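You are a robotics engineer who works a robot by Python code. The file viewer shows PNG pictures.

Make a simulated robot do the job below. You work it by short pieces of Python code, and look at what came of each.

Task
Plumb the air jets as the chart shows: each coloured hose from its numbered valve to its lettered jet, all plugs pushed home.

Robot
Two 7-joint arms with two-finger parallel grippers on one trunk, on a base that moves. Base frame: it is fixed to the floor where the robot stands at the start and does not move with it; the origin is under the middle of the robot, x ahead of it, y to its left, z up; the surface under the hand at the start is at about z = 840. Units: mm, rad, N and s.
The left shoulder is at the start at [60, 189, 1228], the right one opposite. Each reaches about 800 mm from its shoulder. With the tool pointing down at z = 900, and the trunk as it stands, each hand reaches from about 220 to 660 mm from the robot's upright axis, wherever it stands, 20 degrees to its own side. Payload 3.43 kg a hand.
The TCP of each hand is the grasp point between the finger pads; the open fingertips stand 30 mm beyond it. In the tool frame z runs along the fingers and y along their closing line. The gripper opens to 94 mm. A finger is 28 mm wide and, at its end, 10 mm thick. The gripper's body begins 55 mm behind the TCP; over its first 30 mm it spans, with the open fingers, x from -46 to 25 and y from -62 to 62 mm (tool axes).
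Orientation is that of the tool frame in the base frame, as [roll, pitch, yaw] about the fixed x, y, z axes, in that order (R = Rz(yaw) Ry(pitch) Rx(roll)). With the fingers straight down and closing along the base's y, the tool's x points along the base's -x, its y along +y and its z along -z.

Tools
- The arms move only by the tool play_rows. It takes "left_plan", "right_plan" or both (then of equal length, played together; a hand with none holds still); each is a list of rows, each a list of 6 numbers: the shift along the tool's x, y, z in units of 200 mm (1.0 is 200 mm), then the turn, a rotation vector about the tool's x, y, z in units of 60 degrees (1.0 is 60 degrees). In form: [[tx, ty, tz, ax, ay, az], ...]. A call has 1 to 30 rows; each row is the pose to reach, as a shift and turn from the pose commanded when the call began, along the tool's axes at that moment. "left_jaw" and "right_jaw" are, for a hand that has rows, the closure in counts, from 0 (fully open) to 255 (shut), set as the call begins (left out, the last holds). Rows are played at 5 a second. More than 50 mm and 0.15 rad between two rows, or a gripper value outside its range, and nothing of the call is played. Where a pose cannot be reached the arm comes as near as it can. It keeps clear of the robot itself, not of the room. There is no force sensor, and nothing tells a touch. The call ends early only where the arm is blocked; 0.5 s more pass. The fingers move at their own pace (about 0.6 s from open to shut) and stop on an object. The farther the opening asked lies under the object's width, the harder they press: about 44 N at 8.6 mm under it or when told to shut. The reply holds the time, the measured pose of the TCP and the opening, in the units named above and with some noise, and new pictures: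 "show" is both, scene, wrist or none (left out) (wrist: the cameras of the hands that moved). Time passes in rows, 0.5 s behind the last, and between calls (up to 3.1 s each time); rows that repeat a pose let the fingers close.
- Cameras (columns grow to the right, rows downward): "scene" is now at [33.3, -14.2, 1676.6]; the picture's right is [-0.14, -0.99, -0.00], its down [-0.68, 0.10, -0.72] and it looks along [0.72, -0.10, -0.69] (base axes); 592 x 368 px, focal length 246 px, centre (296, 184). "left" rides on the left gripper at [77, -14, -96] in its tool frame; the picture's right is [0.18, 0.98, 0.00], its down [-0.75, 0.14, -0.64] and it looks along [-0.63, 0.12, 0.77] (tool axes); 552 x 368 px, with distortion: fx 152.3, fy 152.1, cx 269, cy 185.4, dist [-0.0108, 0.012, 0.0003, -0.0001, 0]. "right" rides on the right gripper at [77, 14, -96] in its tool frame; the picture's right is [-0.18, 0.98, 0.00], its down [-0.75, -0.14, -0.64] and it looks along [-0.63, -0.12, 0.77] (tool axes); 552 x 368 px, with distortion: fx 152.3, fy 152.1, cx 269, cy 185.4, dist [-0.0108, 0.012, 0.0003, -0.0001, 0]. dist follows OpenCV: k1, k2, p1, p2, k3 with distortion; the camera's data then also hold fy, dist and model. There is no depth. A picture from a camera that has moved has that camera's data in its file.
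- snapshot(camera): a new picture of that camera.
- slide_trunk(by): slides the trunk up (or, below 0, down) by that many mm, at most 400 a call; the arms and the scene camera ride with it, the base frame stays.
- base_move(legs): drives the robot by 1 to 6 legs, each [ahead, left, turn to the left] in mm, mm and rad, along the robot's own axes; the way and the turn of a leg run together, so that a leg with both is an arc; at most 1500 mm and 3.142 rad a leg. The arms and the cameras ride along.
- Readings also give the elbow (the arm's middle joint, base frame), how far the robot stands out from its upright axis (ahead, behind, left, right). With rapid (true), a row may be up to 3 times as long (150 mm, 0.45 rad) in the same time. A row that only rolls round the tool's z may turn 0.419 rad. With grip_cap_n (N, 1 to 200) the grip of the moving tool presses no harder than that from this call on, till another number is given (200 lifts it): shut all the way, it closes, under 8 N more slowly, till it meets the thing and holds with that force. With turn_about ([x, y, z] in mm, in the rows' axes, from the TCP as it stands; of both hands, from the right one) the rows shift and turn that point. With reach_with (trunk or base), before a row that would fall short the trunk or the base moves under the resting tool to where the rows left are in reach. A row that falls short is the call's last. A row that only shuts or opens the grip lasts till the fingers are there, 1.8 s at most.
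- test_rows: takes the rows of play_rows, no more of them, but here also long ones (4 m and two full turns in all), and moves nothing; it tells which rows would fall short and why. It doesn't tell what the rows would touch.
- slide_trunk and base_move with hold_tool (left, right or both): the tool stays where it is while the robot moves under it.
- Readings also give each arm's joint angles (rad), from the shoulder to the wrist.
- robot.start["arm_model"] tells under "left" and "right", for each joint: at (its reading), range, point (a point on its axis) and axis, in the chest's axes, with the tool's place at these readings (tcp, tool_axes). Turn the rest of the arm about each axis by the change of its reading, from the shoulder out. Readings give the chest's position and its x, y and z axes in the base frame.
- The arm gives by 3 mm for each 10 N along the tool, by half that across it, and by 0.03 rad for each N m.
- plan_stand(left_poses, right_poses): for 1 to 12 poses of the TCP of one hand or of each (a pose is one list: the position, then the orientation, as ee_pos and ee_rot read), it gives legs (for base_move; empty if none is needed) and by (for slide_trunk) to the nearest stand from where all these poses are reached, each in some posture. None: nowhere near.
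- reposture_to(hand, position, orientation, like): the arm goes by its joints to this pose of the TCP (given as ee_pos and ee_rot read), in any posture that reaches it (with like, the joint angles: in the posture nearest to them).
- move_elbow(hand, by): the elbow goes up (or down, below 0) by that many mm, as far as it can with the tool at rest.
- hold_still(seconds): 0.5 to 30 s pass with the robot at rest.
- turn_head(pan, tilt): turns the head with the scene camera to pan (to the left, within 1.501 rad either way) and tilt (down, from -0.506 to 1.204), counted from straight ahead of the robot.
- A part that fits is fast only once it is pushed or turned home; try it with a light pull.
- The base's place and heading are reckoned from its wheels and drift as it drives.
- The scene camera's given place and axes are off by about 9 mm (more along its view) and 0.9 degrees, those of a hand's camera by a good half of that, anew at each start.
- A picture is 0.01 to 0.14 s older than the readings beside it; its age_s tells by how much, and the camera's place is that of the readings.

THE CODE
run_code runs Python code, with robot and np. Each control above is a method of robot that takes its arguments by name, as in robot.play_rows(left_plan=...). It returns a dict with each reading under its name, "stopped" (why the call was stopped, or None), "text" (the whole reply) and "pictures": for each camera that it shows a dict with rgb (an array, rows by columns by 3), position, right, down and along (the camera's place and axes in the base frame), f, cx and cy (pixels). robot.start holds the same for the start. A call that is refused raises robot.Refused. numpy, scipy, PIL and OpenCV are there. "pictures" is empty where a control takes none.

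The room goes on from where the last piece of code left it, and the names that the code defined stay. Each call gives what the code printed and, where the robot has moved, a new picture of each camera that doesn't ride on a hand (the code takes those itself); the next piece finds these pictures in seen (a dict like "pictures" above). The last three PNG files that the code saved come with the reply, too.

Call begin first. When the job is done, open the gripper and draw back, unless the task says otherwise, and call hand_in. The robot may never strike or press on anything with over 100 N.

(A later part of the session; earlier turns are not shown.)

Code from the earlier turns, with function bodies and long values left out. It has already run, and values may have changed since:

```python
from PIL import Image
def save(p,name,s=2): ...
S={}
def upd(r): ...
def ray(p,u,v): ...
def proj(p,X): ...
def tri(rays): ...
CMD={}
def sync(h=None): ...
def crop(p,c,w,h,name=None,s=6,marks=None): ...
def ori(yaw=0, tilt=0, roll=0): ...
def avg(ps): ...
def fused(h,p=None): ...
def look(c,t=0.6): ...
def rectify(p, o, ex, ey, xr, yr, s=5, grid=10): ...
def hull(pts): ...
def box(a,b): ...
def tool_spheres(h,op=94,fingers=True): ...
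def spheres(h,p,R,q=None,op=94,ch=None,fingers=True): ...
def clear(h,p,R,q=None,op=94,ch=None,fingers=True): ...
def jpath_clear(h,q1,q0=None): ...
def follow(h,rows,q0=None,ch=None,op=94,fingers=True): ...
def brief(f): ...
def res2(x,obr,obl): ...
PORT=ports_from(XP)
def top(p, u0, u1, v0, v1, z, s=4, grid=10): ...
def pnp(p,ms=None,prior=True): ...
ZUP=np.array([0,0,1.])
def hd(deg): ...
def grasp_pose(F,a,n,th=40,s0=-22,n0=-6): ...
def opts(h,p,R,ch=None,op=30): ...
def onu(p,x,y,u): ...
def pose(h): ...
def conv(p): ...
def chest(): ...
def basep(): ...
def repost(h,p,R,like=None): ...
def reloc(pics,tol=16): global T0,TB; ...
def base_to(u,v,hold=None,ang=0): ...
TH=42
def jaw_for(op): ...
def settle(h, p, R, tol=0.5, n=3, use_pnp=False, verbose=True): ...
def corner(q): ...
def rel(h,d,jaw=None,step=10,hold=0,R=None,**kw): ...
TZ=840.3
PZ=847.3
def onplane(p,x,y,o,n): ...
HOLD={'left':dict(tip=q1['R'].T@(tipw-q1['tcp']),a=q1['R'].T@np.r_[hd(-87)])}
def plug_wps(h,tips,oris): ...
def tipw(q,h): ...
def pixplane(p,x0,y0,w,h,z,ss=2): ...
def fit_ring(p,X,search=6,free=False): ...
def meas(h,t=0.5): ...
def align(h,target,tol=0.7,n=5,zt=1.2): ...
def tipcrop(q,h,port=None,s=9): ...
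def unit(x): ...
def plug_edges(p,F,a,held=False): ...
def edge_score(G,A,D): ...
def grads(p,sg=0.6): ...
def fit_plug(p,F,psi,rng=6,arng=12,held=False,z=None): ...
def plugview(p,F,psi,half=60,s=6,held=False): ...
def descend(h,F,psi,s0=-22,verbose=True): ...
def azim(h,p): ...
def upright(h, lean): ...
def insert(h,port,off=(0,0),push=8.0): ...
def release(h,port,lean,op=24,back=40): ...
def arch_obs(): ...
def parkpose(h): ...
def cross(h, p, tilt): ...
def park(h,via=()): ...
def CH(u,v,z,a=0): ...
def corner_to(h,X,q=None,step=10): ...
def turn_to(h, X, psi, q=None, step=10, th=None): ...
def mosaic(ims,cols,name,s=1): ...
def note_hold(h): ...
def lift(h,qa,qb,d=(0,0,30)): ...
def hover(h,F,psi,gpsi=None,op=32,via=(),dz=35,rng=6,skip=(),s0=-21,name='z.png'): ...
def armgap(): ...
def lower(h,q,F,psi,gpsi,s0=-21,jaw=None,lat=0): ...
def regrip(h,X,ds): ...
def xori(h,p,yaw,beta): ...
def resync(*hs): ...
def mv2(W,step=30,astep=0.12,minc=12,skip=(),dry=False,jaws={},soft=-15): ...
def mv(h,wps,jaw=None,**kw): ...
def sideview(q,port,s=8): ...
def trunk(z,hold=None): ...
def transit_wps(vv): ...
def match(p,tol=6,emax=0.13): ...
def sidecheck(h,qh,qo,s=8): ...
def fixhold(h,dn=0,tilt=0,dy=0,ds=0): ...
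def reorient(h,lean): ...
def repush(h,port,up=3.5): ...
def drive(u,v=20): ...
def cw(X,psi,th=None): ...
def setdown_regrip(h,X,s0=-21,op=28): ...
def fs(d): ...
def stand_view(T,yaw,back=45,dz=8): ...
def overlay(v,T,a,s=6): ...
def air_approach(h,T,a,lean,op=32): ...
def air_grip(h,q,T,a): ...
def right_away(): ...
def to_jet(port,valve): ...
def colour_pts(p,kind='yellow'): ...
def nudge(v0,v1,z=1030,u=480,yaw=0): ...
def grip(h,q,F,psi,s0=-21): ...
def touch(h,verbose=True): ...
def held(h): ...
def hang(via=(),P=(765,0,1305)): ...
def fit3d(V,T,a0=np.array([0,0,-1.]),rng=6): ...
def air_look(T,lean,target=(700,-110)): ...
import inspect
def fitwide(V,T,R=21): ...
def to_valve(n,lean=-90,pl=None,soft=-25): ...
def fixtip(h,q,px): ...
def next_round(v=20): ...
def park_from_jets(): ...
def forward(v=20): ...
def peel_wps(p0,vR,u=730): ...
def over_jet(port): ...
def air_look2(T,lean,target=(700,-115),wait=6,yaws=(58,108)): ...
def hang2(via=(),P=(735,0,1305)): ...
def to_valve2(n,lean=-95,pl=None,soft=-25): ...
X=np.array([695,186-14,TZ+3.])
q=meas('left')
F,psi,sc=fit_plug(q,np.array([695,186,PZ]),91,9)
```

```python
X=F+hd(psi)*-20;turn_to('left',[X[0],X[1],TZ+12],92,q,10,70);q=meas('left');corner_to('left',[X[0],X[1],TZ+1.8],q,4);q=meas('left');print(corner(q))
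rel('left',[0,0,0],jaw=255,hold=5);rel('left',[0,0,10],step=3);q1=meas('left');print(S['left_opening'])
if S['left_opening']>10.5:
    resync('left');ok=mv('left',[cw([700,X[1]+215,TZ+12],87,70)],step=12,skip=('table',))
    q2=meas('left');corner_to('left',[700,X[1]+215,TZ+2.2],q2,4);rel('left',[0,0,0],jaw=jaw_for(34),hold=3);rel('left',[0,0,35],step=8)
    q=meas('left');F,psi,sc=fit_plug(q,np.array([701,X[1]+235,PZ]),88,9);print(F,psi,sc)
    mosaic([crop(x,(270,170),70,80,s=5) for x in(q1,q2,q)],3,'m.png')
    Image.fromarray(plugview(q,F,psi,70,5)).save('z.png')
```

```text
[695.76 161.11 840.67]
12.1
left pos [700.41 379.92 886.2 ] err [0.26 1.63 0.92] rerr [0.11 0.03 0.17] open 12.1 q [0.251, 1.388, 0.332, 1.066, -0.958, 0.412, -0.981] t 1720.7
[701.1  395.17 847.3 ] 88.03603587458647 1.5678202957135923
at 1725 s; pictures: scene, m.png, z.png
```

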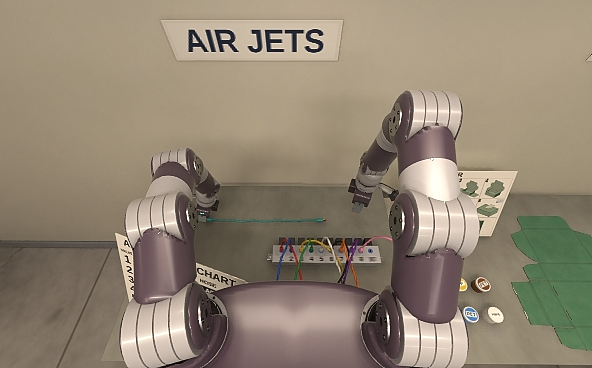

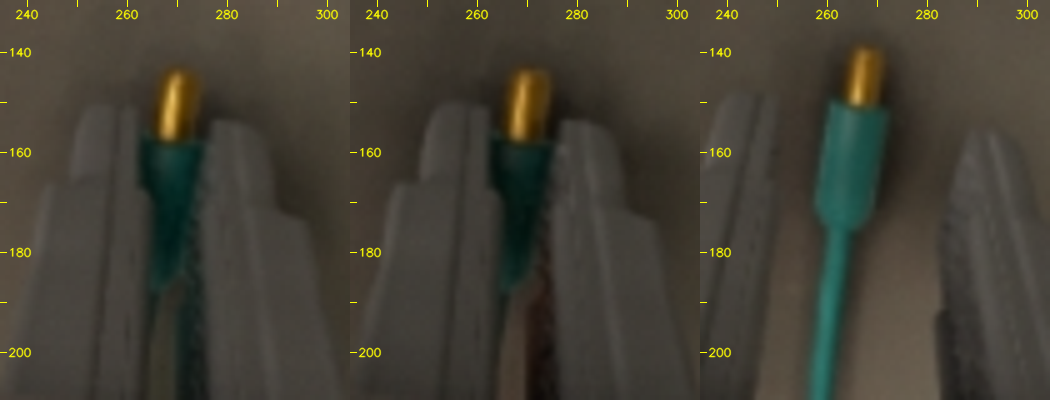

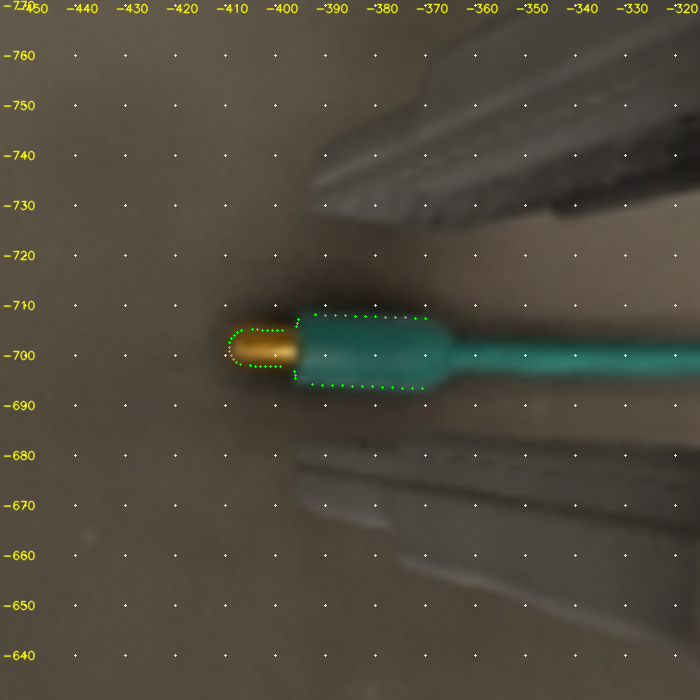

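```python
resync('left');r=hover('left',F[:2],psi,86,op=30,rng=5)
if r:
    q,F,psi=r
    q,F,psi=lower('left',q,F,psi,86,s0=-20.5,jaw=28)
    ok=grip('left',q,F,psi,-20.8);print(ok)
    if ok:
        rel('left',[0,0,25],step=4);print(held('left'))
        resync('left'); w=peel_wps(CMD['left'][0],-72,725);print(w[0][0],w[1][0],w[3][0])
        mv('left',w,dry=True)
```

```text
left pos [699.48 362.99 905.1 ] err [ 0.    1.7  -0.68] rerr [ 0.12 -0.15  0.31] open 30.3 q [0.021, 1.401, 0.52, 0.892, -1.381, 0.855, -0.431] t 1727.3
plug [701.02 396.29 847.3 ] 87.5 1.45 rings 0 corner [700.83 375.35 875.68] chest [ 218.58    7.83 1349.3 ]
 low [699.92 374.95 845.57] [700.67 396.53 847.3 ] 87.3 1.41
 touch [[840.0, 3.2]] -> 840.5
 down [700.97 375.2  840.46] s0 -20.4 lat 0.5
 held [698.68 375.37 848.62] open 12.5 tip [15.28 -0.67 50.9 ] px [269.4 141. ] dpsi -3.9 s0 -21.1 1.41
 opening 12.5 12.5
True
True
[711.95 310.59 991.65] [ 725.  228. 1060.] [np.float64(740.0), 138, 1160]
left {'ok': True, 'q': array([ 0.16,  0.76,  0.22,  1.59, -2.05, -0.85,  0.79]), 'mg': np.float64(0.17), 'q6': np.float64(0.06)} {'table': 56}
arm gap 248
at 1740 s; pictures: scene, z.png, m.png
```

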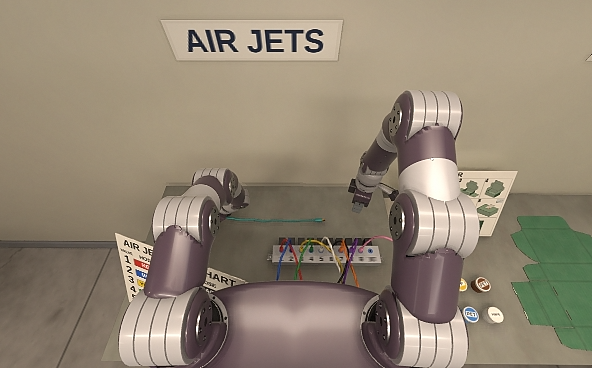

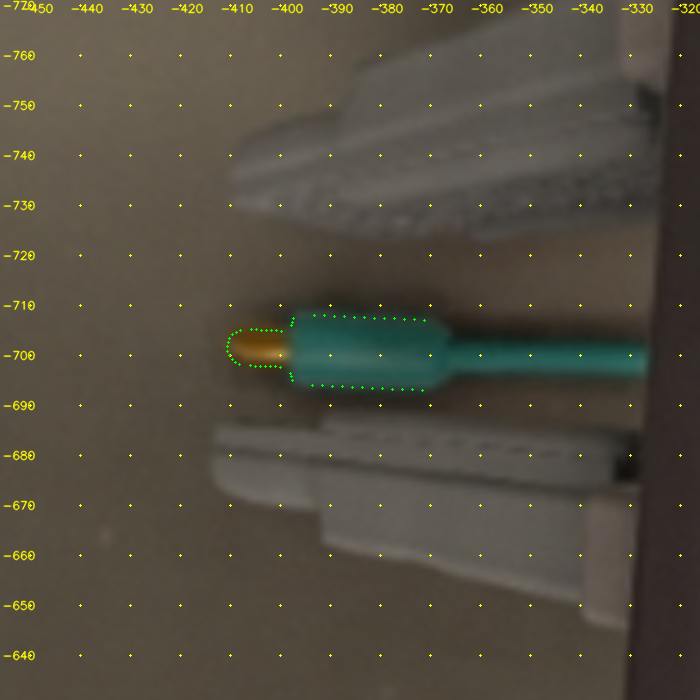

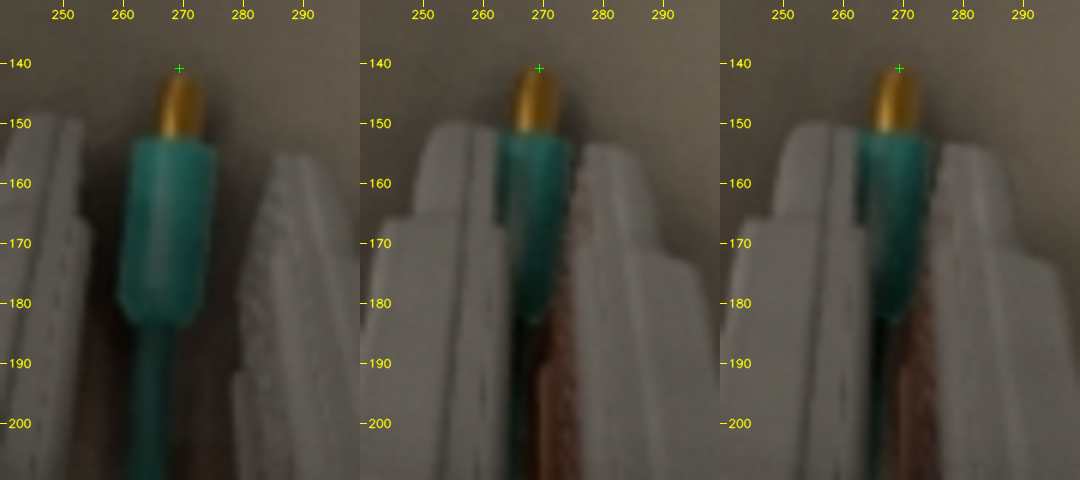

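```python
ok=mv('left',w[:1],step=12,astep=0.08) and held('left') and mv('left',w[1:],step=14,astep=0.1)
print(ok,held('left'));save(look('scene',0),'scene.png',2)
p=np.array([680,-290,1140.])
ok=ok and mv('right',[(p,xori('right',p,50,-8)),(p,xori('right',p,50,55))])
if ok: v,ps=hang2(via=[([745,70,1240],None),([745,30,1305],None)],P=(740,0,1305))
```

```text
left pos [712.53 312.12 992.5 ] err [0.59 1.53 0.85] rerr [-0.03  0.13 -0.14] open 12.2 q [0.019, 1.018, 0.49, 1.234, -1.016, 0.627, -0.726] t 1743.1
left pos [ 742.04  136.33 1161.  ] err [ 2.04 -1.67  1.  ] rerr [ 0.07  0.18 -0.22] open 12.2 q [0.157, 0.909, -0.047, 1.745, -2.026, -0.833, 0.756] t 1751.2
True True
right pos [ 678.46 -291.88 1137.5 ] err [-1.54 -1.88 -2.5 ] rerr [0.17 0.11 0.14] open 30.0 q [0.288, -0.246, 1.681, 1.363, -0.017, -0.616, -1.133] t 1755.7
left pos [ 741.41   -0.84 1306.7 ] err [ 1.41 -0.84  1.7 ] rerr [-0.22  0.29 -0.02] open 12.2 q [-0.148, 0.759, -0.29, 1.765, -2.19, -0.904, 1.272] t 1760.2
right pos [ 675.24 -250.88 1010.2 ] err [-1.68 -1.88 -2.4 ] rerr [0.24 0.3  0.32] open 94.0 q [0.529, 0.963, 0.613, 1.278, -2.002, -0.819, 0.401] t 1763.0
at 1766 s; pictures: scene, scene.png, z.png
```

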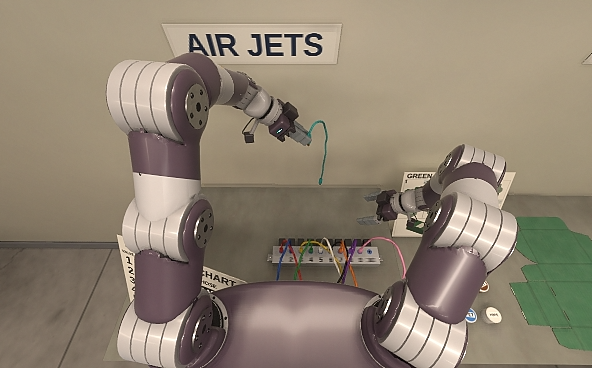

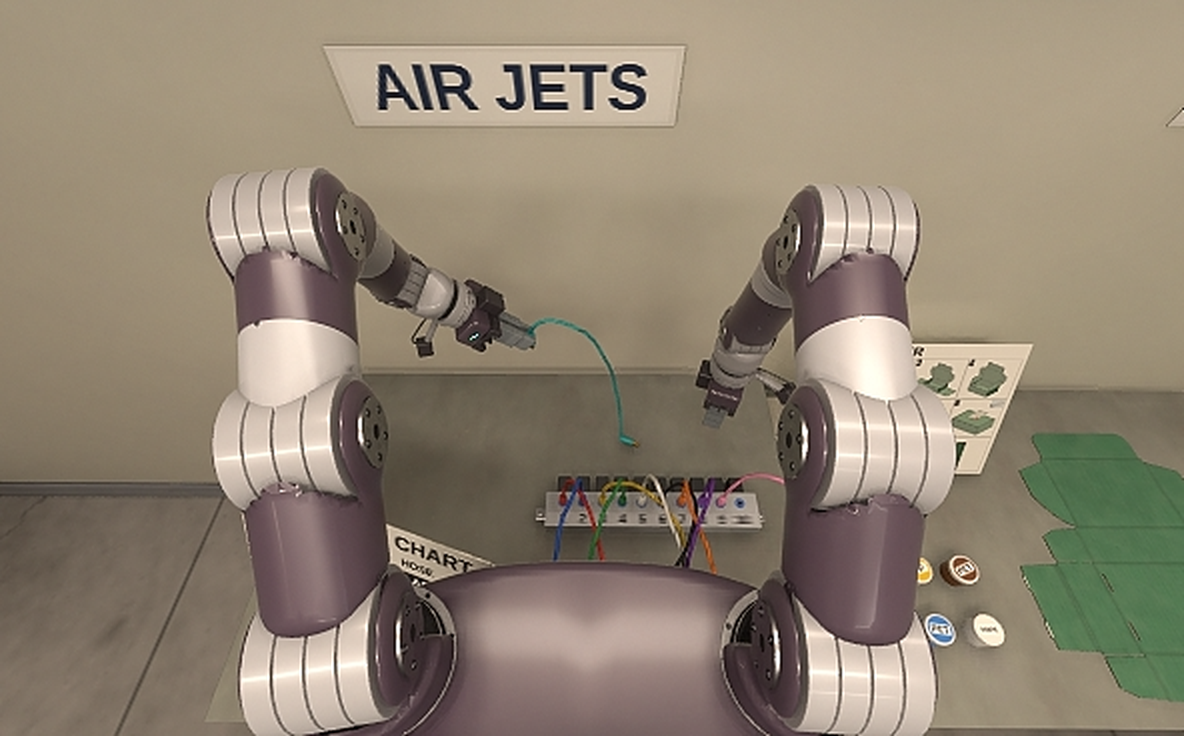

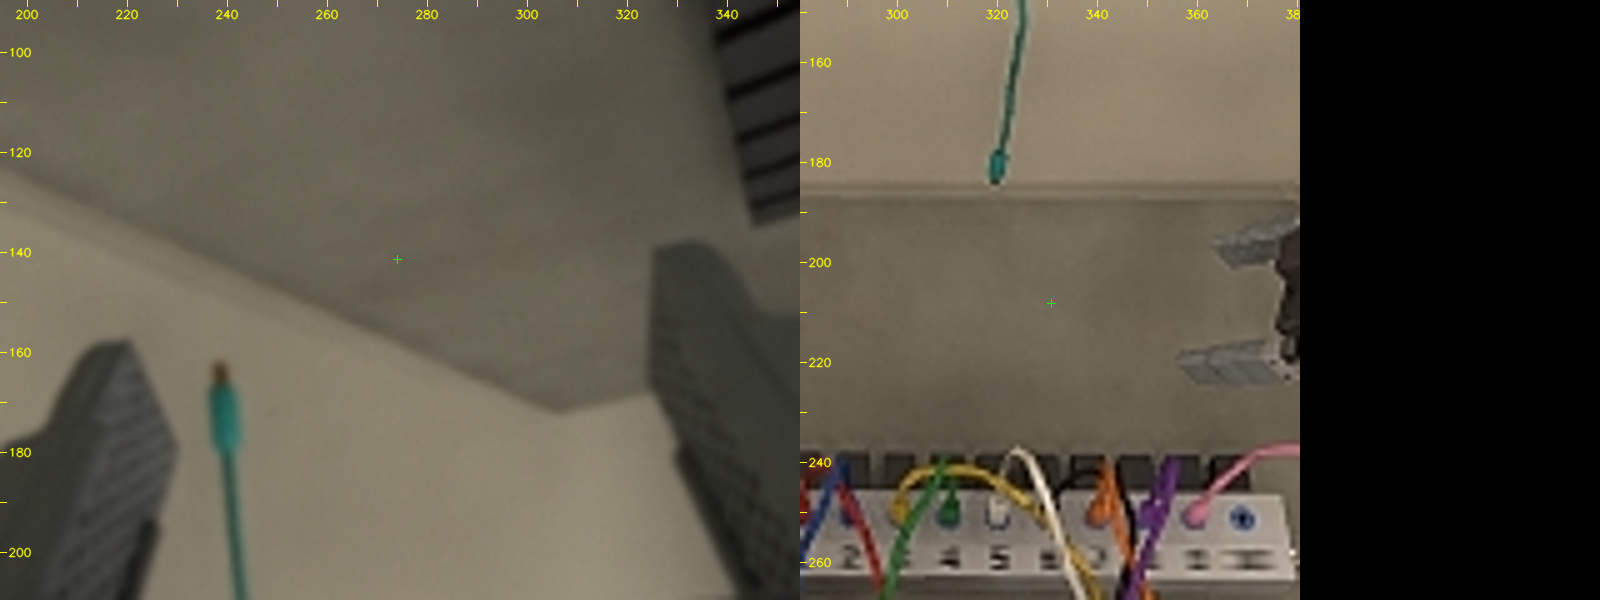

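```python
T,res=tri([ray(v,238.5,161.7),ray(ps,319.3,186)]);print(T,res)
r=air_look2(T,-90,target=(712,-130),wait=7,yaws=(60,108))
if r: V,T,a=r
```

```text
[839.36 -89.16 916.27] [2.5816920045112517, 2.581692004511054]
right pos [ 664.68 -215.8   989.5 ] err [ 1.86 -0.63  0.63] rerr [ 0.    0.13 -0.44] open 94.0 q [0.459, 0.904, 0.777, 1.321, -1.646, -0.731, 0.209] t 1768.7
left pos [ 613.84  -43.2  1305.6 ] err [ 1.4  -1.68 -0.98] rerr [ 0.01  0.   -0.03] open 12.2 q [-0.326, 0.473, -0.283, 2.283, -1.913, -0.681, 1.059] t 1774.3
right pos [ 671.63 -202.4   984.4 ] err [ 1.31 -0.22 -1.47] rerr [ 0.05  0.2  -0.31] open 94.0 q [0.415, 0.918, 0.773, 1.306, -1.613, -0.726, 0.22] t 1775.0
right pos [ 737.94 -204.97  975.6 ] err [ 1.73 -0.45 -0.27] rerr [ 0.09 -0.27  0.08] open 94.0 q [0.309, 1.576, 0.138, 0.667, -2.534, -1.292, 0.621] t 1783.9
right pos [ 714.67 -209.77  976.2 ] err [ 2.67 -1.42  0.33] rerr [ 0.17 -0.32 -0.35] open 94.0 q [0.375, 1.29, 0.382, 0.986, -2.286, -0.99, 0.538] t 1785.7
tip [ 692.71 -123.43  923.35] [-0.03 -0.05 -1.  ] 0.43 [0, 0, 0] [array([0., 0., 0.]), array([0., 0., 0.]), array([0., 0., 0.])]
at 1787 s; pictures: scene, z.png
```

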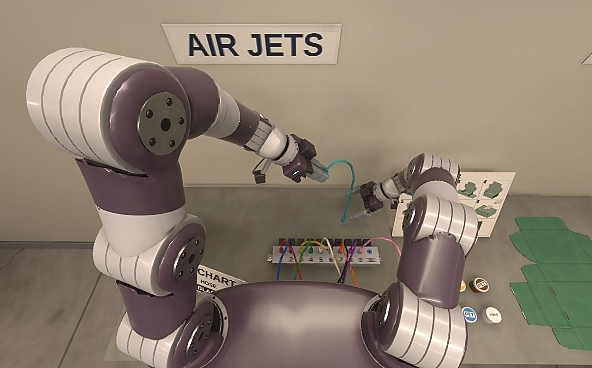

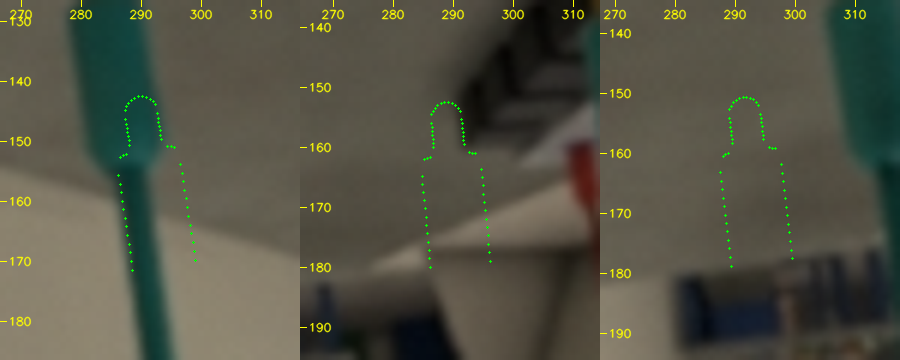

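```python
v=meas('right',3)
mosaic([crop(x,(290,140),130,130,s=3) for x in V+[v]],4,'z.png')
```

```text
at 1790 s; pictures: scene, z.png
```

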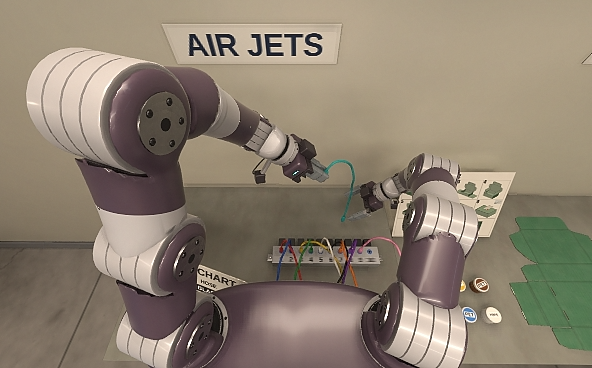

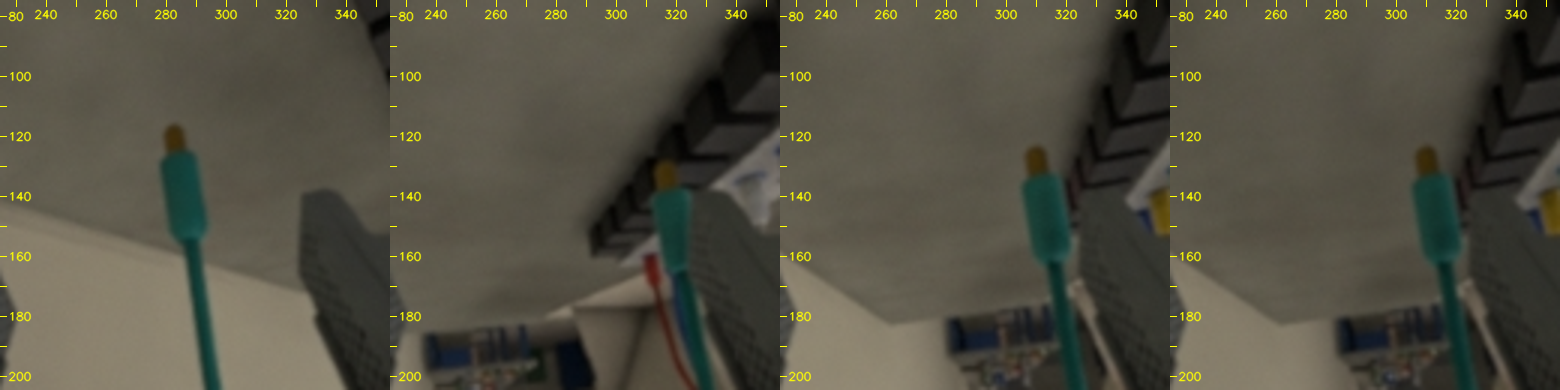

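```python
T,res=tri([ray(x,*p) for x,p in zip(V,[(282.3,116),(316,127.7),(309.7,123.3)])]);print(T,res)
resync('right');mv('right',[stand_view(T,90,70,20)])
r=air_look2(T,-90,target=T[:2],wait=2,yaws=(66,110))
if r: V,T,a=r
```

```text
[ 671.73 -170.62  913.06] [1.2069265265478906, 0.9588236436009581, 0.6234994246939242]
right pos [ 672.98 -264.47  979.6 ] err [ 1.25 -0.5  -1.07] rerr [ 0.28  0.19 -0.06] open 94.0 q [0.52, 1.234, 0.415, 1.054, -2.377, -1.011, 0.454] t 1791.1
right pos [ 637.45 -246.17  982.5 ] err [-0.38  0.59 -0.17] rerr [-0.06 -0.14 -0.09] open 94.0 q [0.569, 0.965, 0.703, 1.33, -1.857, -0.761, 0.199] t 1792.7
right {'ok': True, 'q': array([ 0.4 ,  1.48,  0.26,  0.72, -2.6 , -1.27,  0.51]), 'mg': np.float64(0.26), 'q6': np.float64(0.8)} {'sign': 8, 'a7': 48, 'a8': 22, 'a9': 10}
NOT PLAYED
at 1795 s; pictures: scene
```

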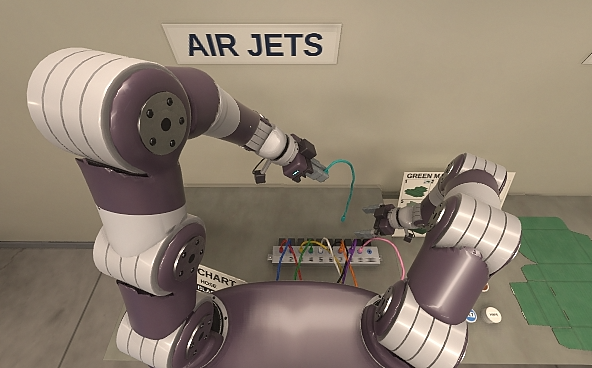

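```python
resync();d=np.array([30,42,0.]);mv('left',[(CMD['left'][0]+d,None)],step=4);T=T+d
mv('right',[stand_view(T,66,85,30)])
v=meas('right',5);ps=look('scene',0)
mosaic([crop(v,(275,150),160,120,s=5,marks=proj(v,T)),crop(ps,proj(ps,T)[0],100,120,s=5,marks=proj(ps,T))],2,'z.png')
```

```text
left pos [ 643.35    0.97 1306.7 ] err [ 0.64 -0.14 -0.19] rerr [0.03 0.15 0.01] open 12.2 q [-0.182, 0.511, -0.279, 2.21, -2.018, -0.778, 1.049] t 1798.2
right pos [ 658.72 -227.09  988.7 ] err [ 1.06  0.51 -1.97] rerr [-0.19  0.01  0.16] open 94.0 q [0.496, 0.958, 0.684, 1.326, -1.822, -0.759, 0.248] t 1799.0
at 1804 s; pictures: scene, z.png
```

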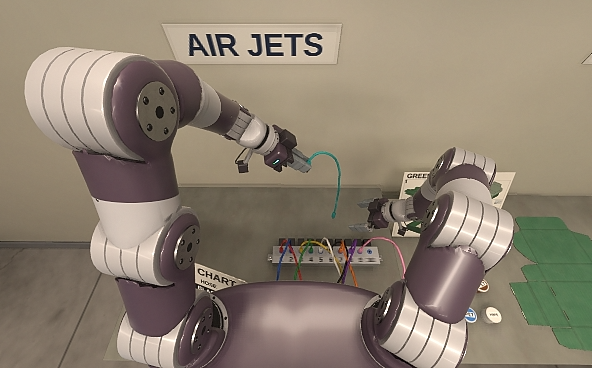

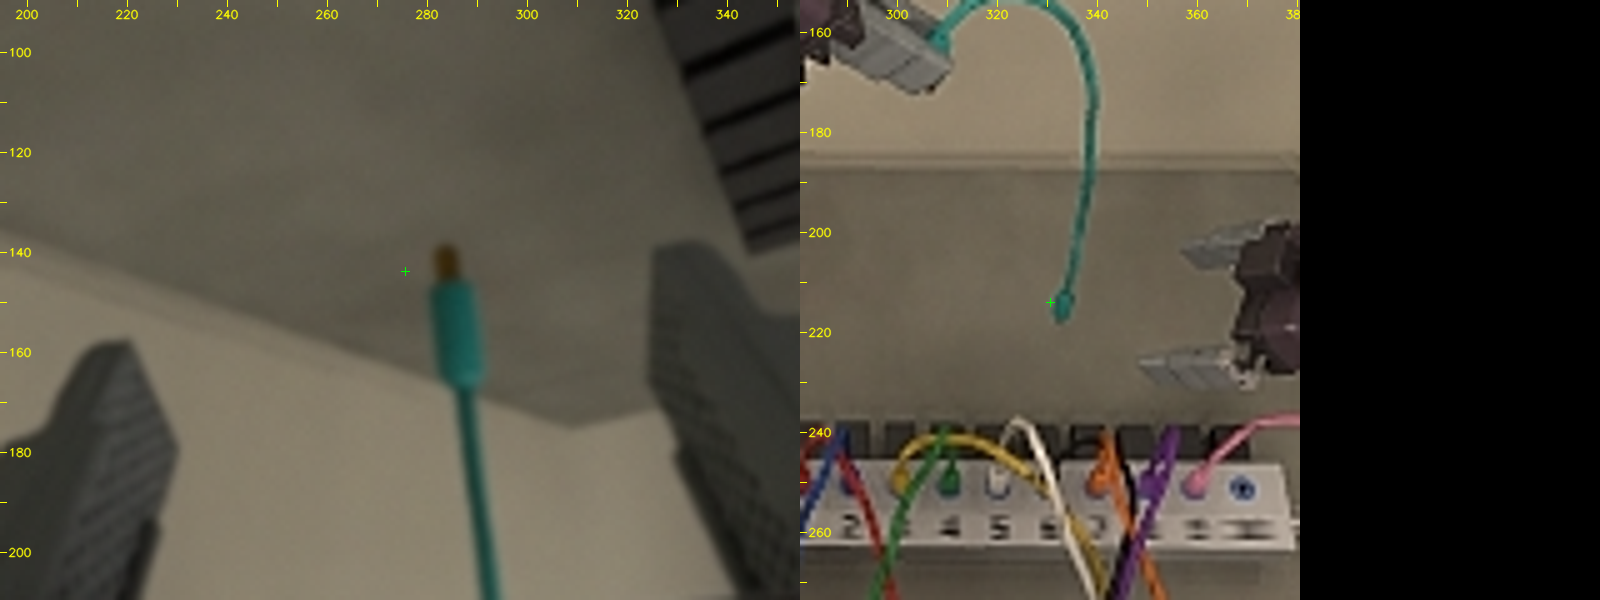

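```python
T,res=tri([ray(v,283.7,138),ray(ps,332.5,220)]);print(T,res)
r=air_look2(T,-90,target=T[:2],wait=1.5,yaws=(62,108))
if r: V,T,a=r
```

```text
[ 680.43 -135.26  910.73] [3.4298976486059467, 3.4298976486059205]
right pos [ 638.97 -209.    977.9 ] err [-2.33 -0.14 -2.43] rerr [ 0.07  0.38 -0.04] open 94.0 q [0.473, 0.913, 0.792, 1.363, -1.634, -0.733, 0.119] t 1805.2
right pos [ 703.47 -210.55  972.5 ] err [-1.17 -0.78  2.17] rerr [0.34 0.63 0.09] open 94.0 q [0.34, 1.438, 0.246, 0.848, -2.527, -1.192, 0.52] t 1808.5
right pos [ 678.22 -214.96  972.9 ] err [-2.21 -1.35  2.57] rerr [ 0.11  0.36 -0.3 ] open 94.0 q [0.414, 1.218, 0.44, 1.108, -2.271, -0.935, 0.438] t 1810.3
tip [ 685.95 -132.43  912.91] [ 0.01  0.01 -1.  ] 1.25 [0, 0, 0] [array([0., 0., 0.]), array([0., 0., 0.]), array([0., 0., 0.])]
at 1811 s; pictures: scene, z.png
```

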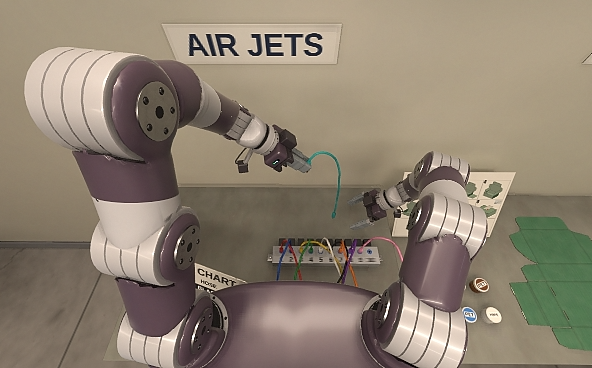

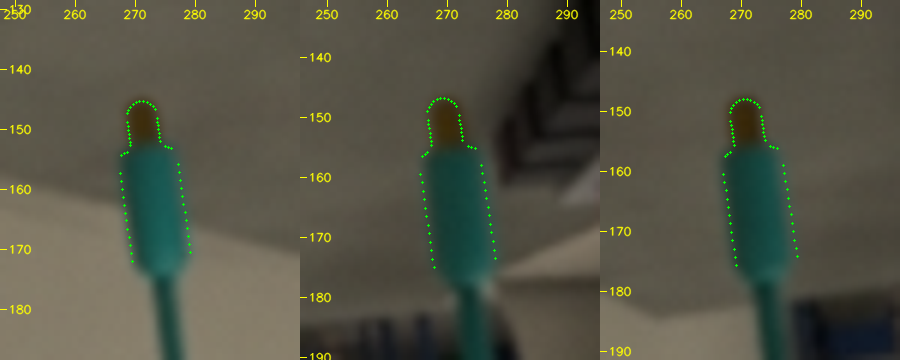

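```python
q=air_approach('right',T,a,-90)
mosaic([overlay(q,T,a),crop(q,(270,170),60,80,s=4)],2,'z.png')
ps=look('scene',0);save(q,'right.png',2)
Image.fromarray(crop(ps,(380,260),80,70,s=9,marks=[proj(ps,PORT[k])[0] for k in('9','10')])).save('m.png')
```

```text
e [-1.33 24.43 -0.22] 0
  e [-0.72  1.49  1.55] 0
  e [0.98 0.18 0.77] 0
  e [ 0.08 -0.64  0.31] 0
at 1817 s; pictures: scene, z.png, right.png, m.png
```

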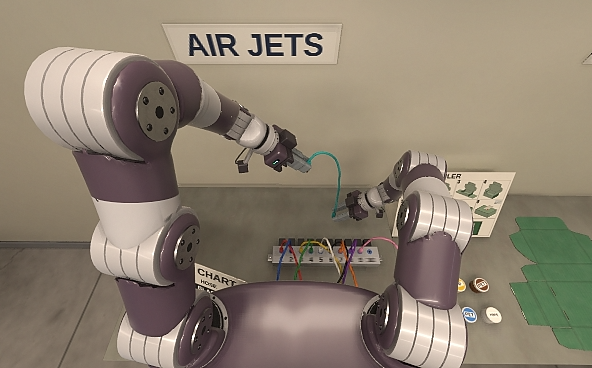

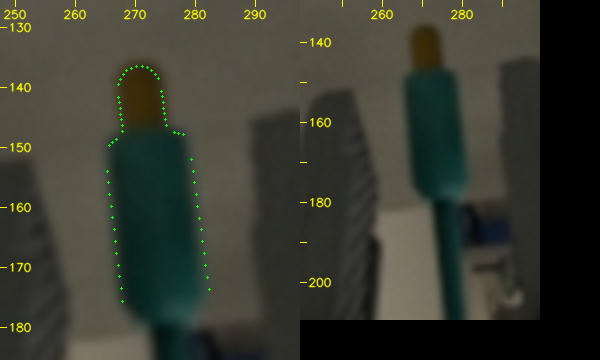

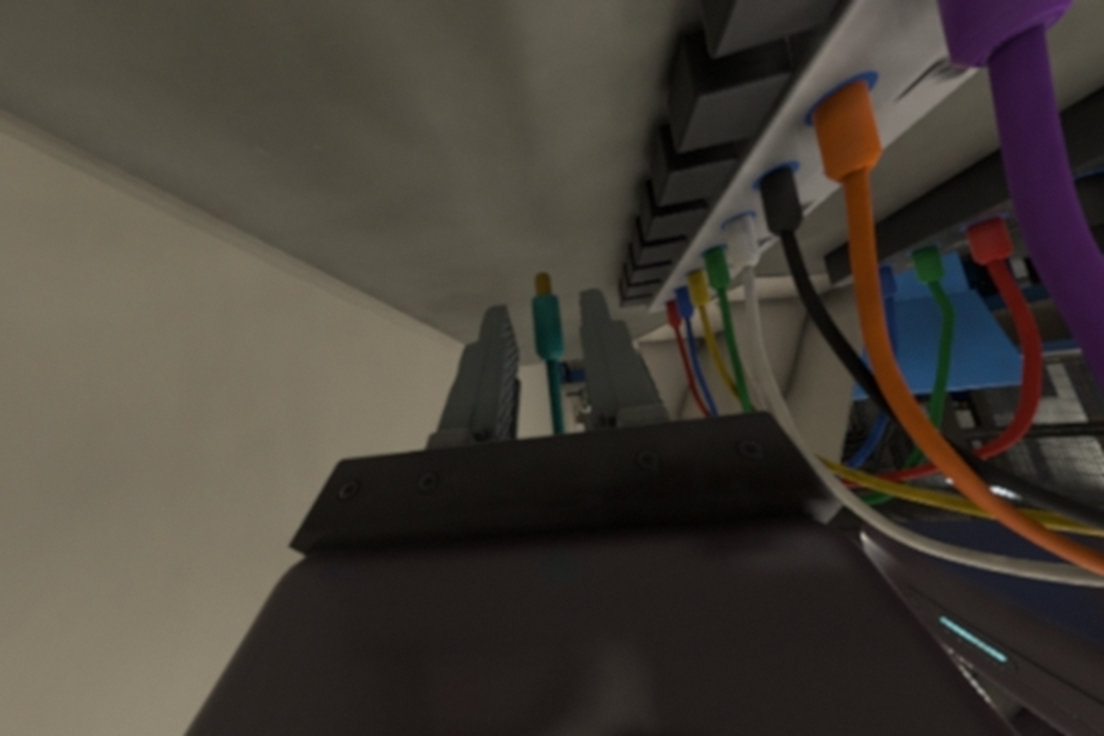

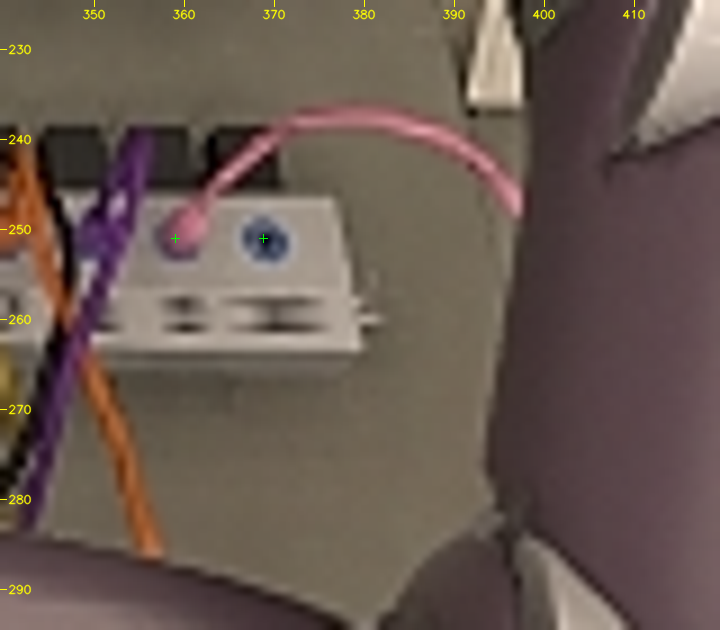

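```python
qb=air_grip('right',q,T,a)
Image.fromarray(crop(qb,(270,160),50,70,s=6,marks=[HOLD['right']['px']])).save('m.png')
n='10';vv=PORT[n][1];resync();pl=np.array([690,-115,1175.])
ok=mv('left',[((CMD['left'][0]+pl)/2+[0,20,-5],None),(pl,ori(-80,42))],step=20)
R_=upright('right',-92)
w=plug_wps('right',[[650,-190,930],[605,vv+2,920],PORT[n]+[12,-6,32],PORT[n]+[0,0,20]],[R_]*4)
print(mv('right',w,step=20,soft=-25,dry=True,minc=15))
```

```text
held 12.3 [16.15 -0.49 50.41] [0.67 0.   0.74] [-0.49  0.6 ] [269.67 136.54]
left pos [ 690.39 -115.6  1174.8 ] err [ 0.39 -0.6  -0.2 ] rerr [-0.15 -0.14 -0.03] open 12.2 q [-0.433, 0.937, -0.185, 1.862, -1.649, -0.588, 0.838] t 1821.8
right {'ok': True, 'q': array([ 0.73,  1.06,  0.83,  1.03, -2.41, -0.89,  0.22]), 'mg': np.float64(0.44), 'q6': np.float64(0.88)} {'vblock': 39, 'a7': 48, 'a8': 34, 'a9': 19}
arm gap 105
True
at 1822 s; pictures: scene, m.png
```

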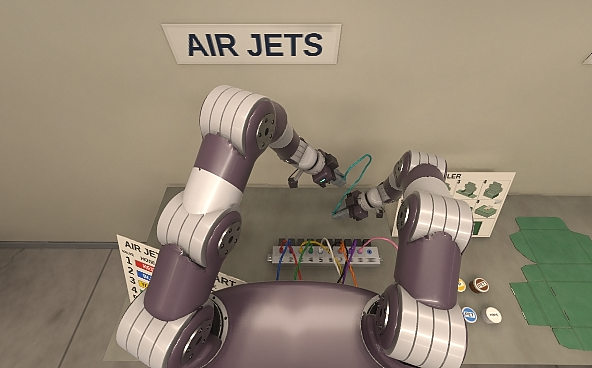

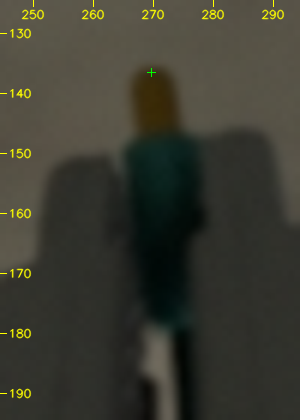

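```python
ok=mv('right',w,step=14,soft=-25)
q=meas('right');print(tipw(q,'right')-PORT[n],q['seen'],q['tcp']-q['fused'])
save(q,'right.png',2);Image.fromarray(tipcrop(q,'right',n,7)).save('z.png')
```

```text
right pos [ 561.09 -291.26  946.4 ] err [-2.09 -0.98  0.75] rerr [-0.13  0.11  0.26] open 12.3 q [0.733, 1.157, 0.574, 1.257, -2.379, -0.838, 0.161] t 1826.4
[-2.23 -0.63 22.4 ] ['10'] [-0.57  0.01 -0.1 ]
at 1827 s; pictures: scene, right.png, z.png
```

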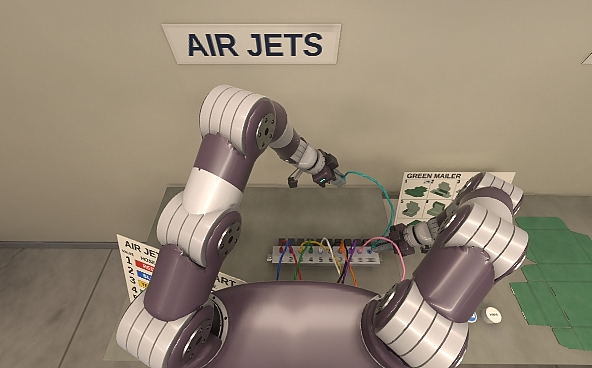

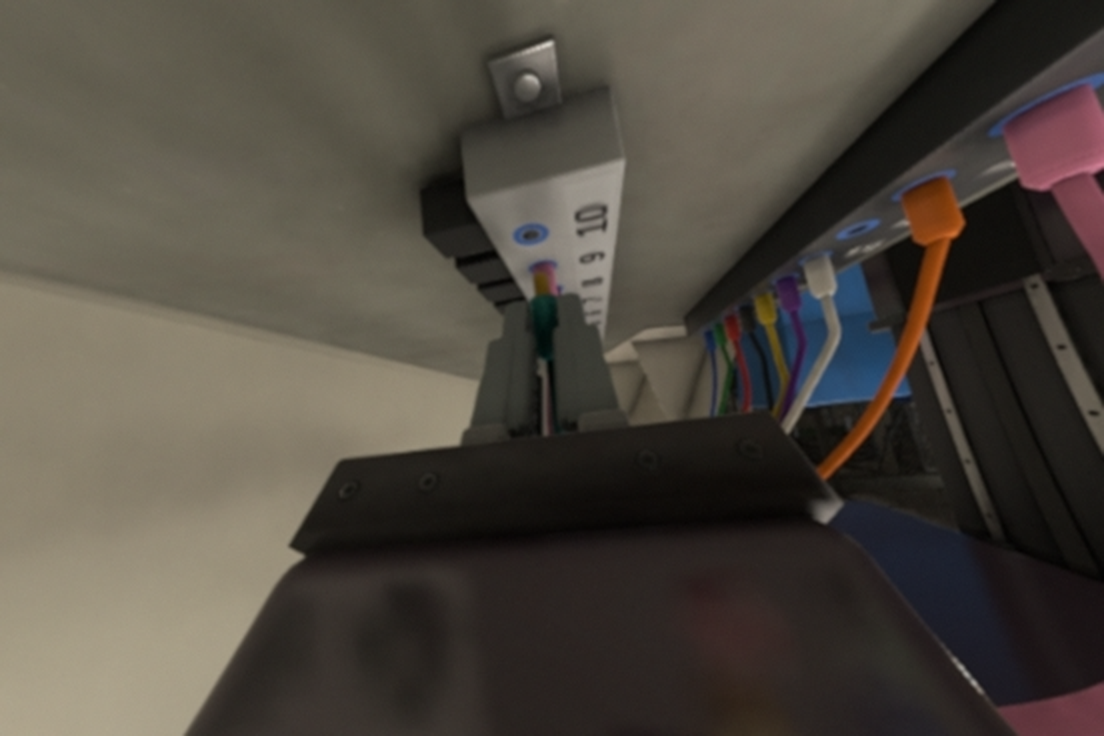

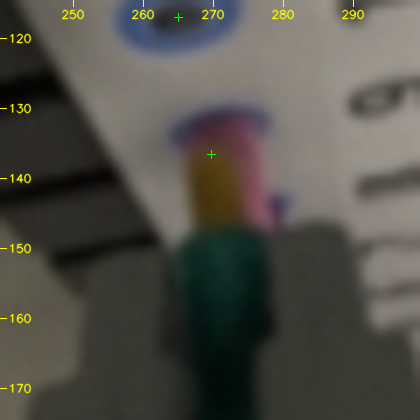

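```python
fixtip('right',q,(270.0,135.4))
q=align('right',PORT['10']+[0,0,10],n=2);reloc([look('right',0),look('right',0.5)],8);resync()
exec(inspect.getsource(insert).replace('def insert(','def insert1(').replace(" or q['n']==0","").replace('off[1],4]','off[1],5.5]'),globals())
ok,q=insert1('right','10',(-0.3,0.8));print(ok)
```

```text
fixtip [1.13 0.48] [16.91 -0.01 51.25]
  err [  2.71   0.61 -11.25] ['10'] 0.0
  err [-0.88 -0.75  1.15] ['10'] 0.01
  err [ 0.14 -0.6  -0.3 ] ['10'] 0.01
reloc [1, 1] [-0.7054, -0.5275, 0.0] rms 0.03
  err [-0.09  0.67 -5.08] ['10'] 0.0
  err [-0.01  0.78  0.31] ['10'] 0.0
  err [ 0.01  0.94 -0.58] ['10'] 0.0
  err [-0.07  0.16  0.39] ['10'] 0.0
  cmd -2 tip [-0.12  0.97 -0.93] 0 [-0.02  0.   -0.03]
  cmd -6 tip [-0.89  1.86 -5.21] 0 [ 0.09  0.08 -0.  ]
  cmd -11 tip [-0.69  1.85 -8.94] 0 [-0.06 -0.19 -0.03]
  cmd -16 tip [ -1.66   1.73 -12.93] 0 [0.19 0.01 0.01]
  cmd -19.5 tip [ -1.38   0.9  -15.54] 0 [ 0.22  0.06 -0.01]
  cmd -22.5 tip [ -0.16   1.14 -15.45] 0 [ 0.65 -0.11 -0.08]
  stop at -15.5 lag 7.0
True
at 1843 s; pictures: scene, m.png
```

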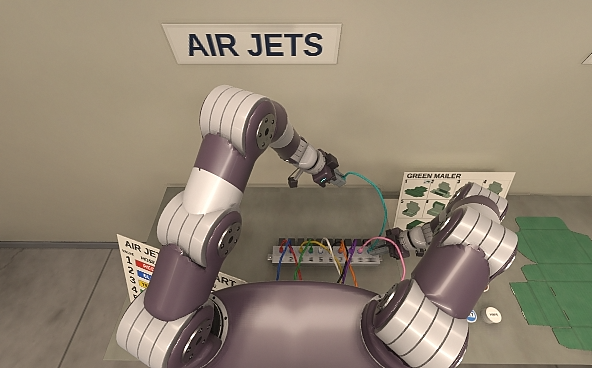

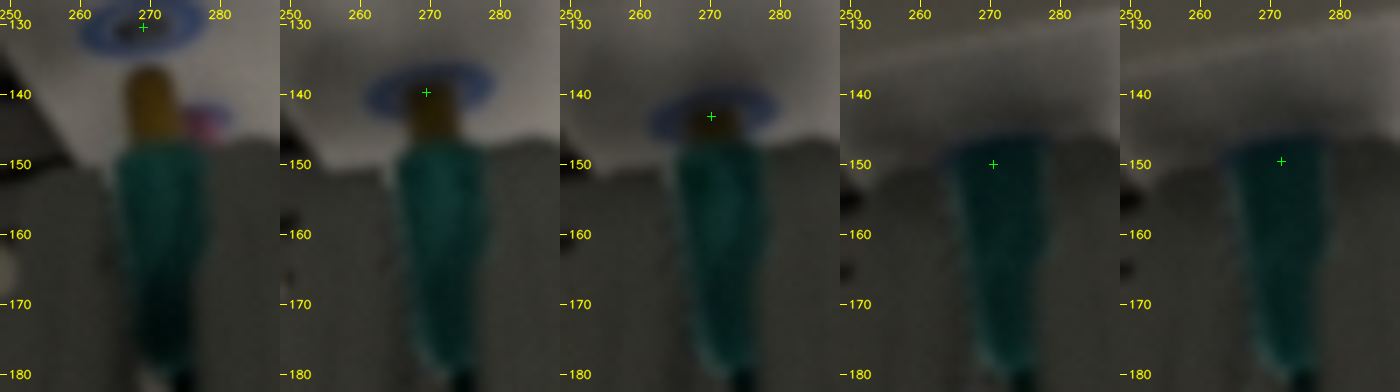

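```python
q=release('right','10',-92,op=30)
Image.fromarray(sideview(q,'10')).save('m.png')
resync()
ok=mv('right',[(CMD['right'][0]+[5,-45,40],None),([590,-400,1100],ori(80,42)),([610,-410,1200],ori(60,42))],step=20)
ok=ok and mv('left',[([690,-150,1190],ori(-75,42))])
ps=look('scene',0);save(ps,'scene.png',2)
if ok:
    drive(-85,15);base_to(-92,-70);resync();print(CMD['left'][0],CMD['right'][0],chest())
    save(look('scene',0),'z.png',2)
```

```text
right pos [ 612.13 -413.48 1197.8 ] err [ 2.13 -3.48 -2.2 ] rerr [ 0.33 -0.11 -0.08] open 30.0 q [0.932, 0.63, 0.358, 1.496, -2.386, -1.127, 0.67] t 1851.3
left pos [ 693.26 -149.88 1186.8 ] err [ 3.26  0.12 -3.2 ] rerr [-0.45  0.13 -0.36] open 12.2 q [-0.513, 0.932, -0.195, 1.826, -1.607, -0.513, 0.953] t 1852.3
base None [-81.28  14.98  -0.11] {}
base None [-90.29 -69.26   0.01] {}
[ 384.53 -234.   1187.81] [ 302.82 -495.86 1199.79] [ -87.39  -74.67 1358.2 ]
at 1858 s; pictures: scene, m.png, scene.png, z.png
```

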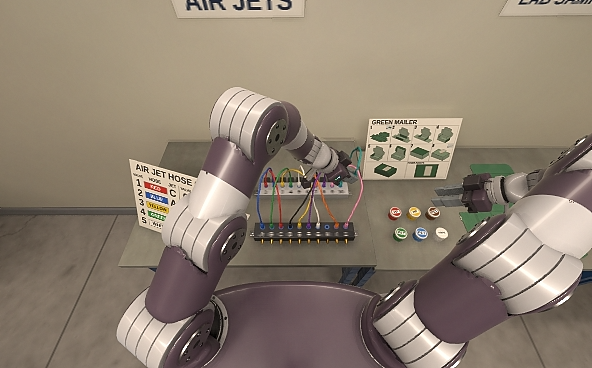

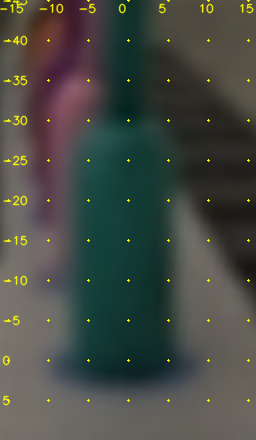

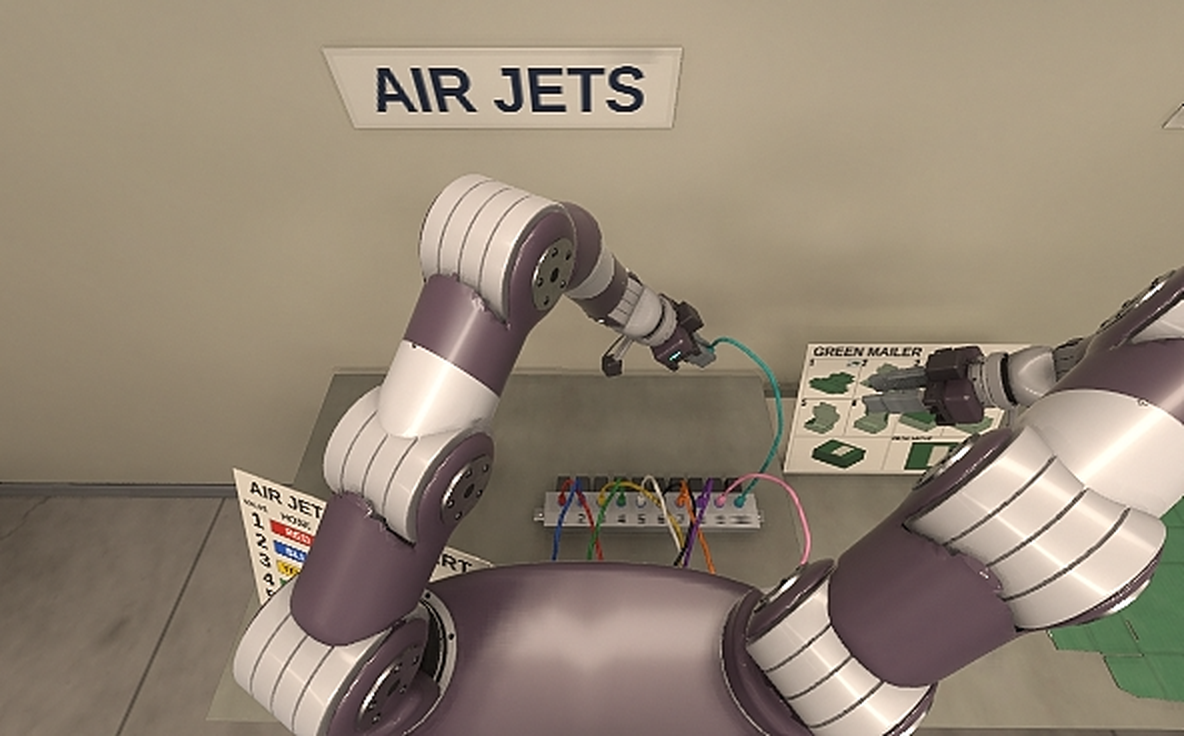

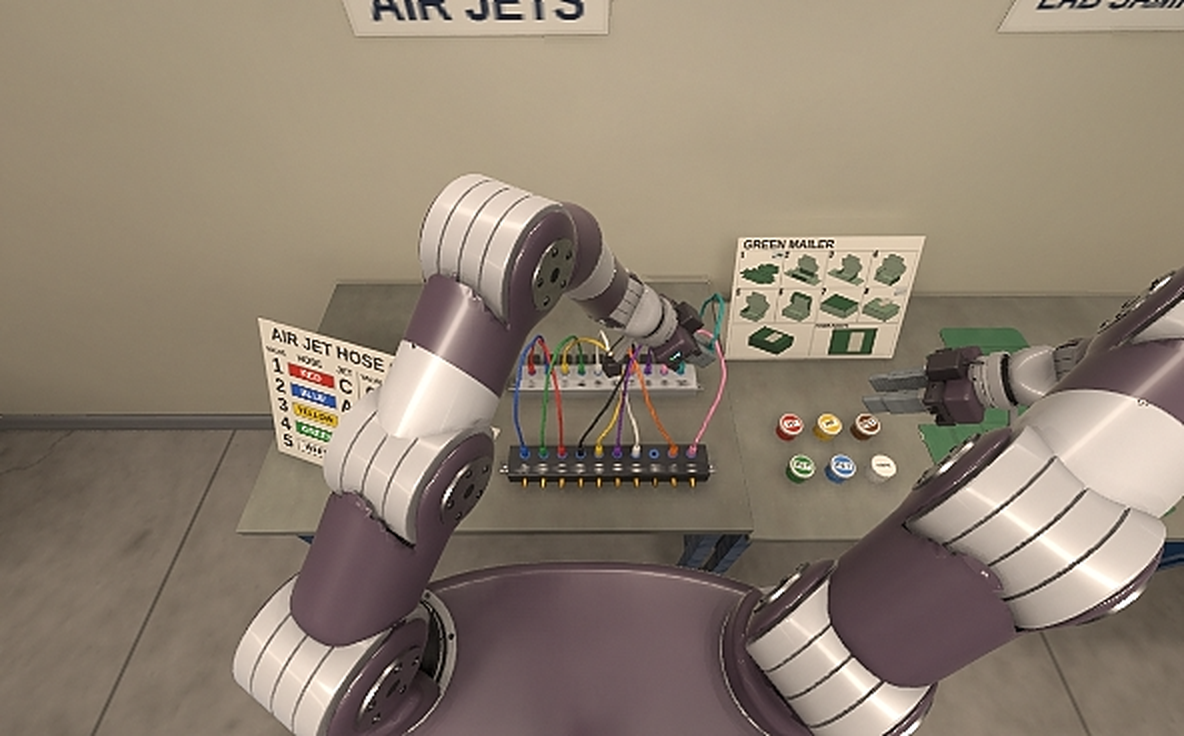

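```python
vj=PORT['H'][1]
ok=mv('left',[([365,(CMD['left'][0][1]+vj)/2,1170],ori(-25,42)),([325,vj,1110],ori(0,42)),([300,vj,1035],ori(0,42))],step=18)
q=look('left');reloc([q],14);resync();save(q,'left.png',2);print(held('left'),S['left_joint angles'])
```

```text
left pos [ 300.51 -195.09 1033.3 ] err [ 0.51  1.1  -1.7 ] rerr [0.11 0.   0.02] open 12.2 q [-1.018, 1.124, 0.068, 1.852, 1.117, -0.686, -0.133] t 1861.9
reloc [1] [6.9883, 2.0439, 0.0] rms 0.0
True [-1.018, 1.122, 0.068, 1.854, 1.117, -0.684, -0.133]
at 1863 s; pictures: scene, left.png
```

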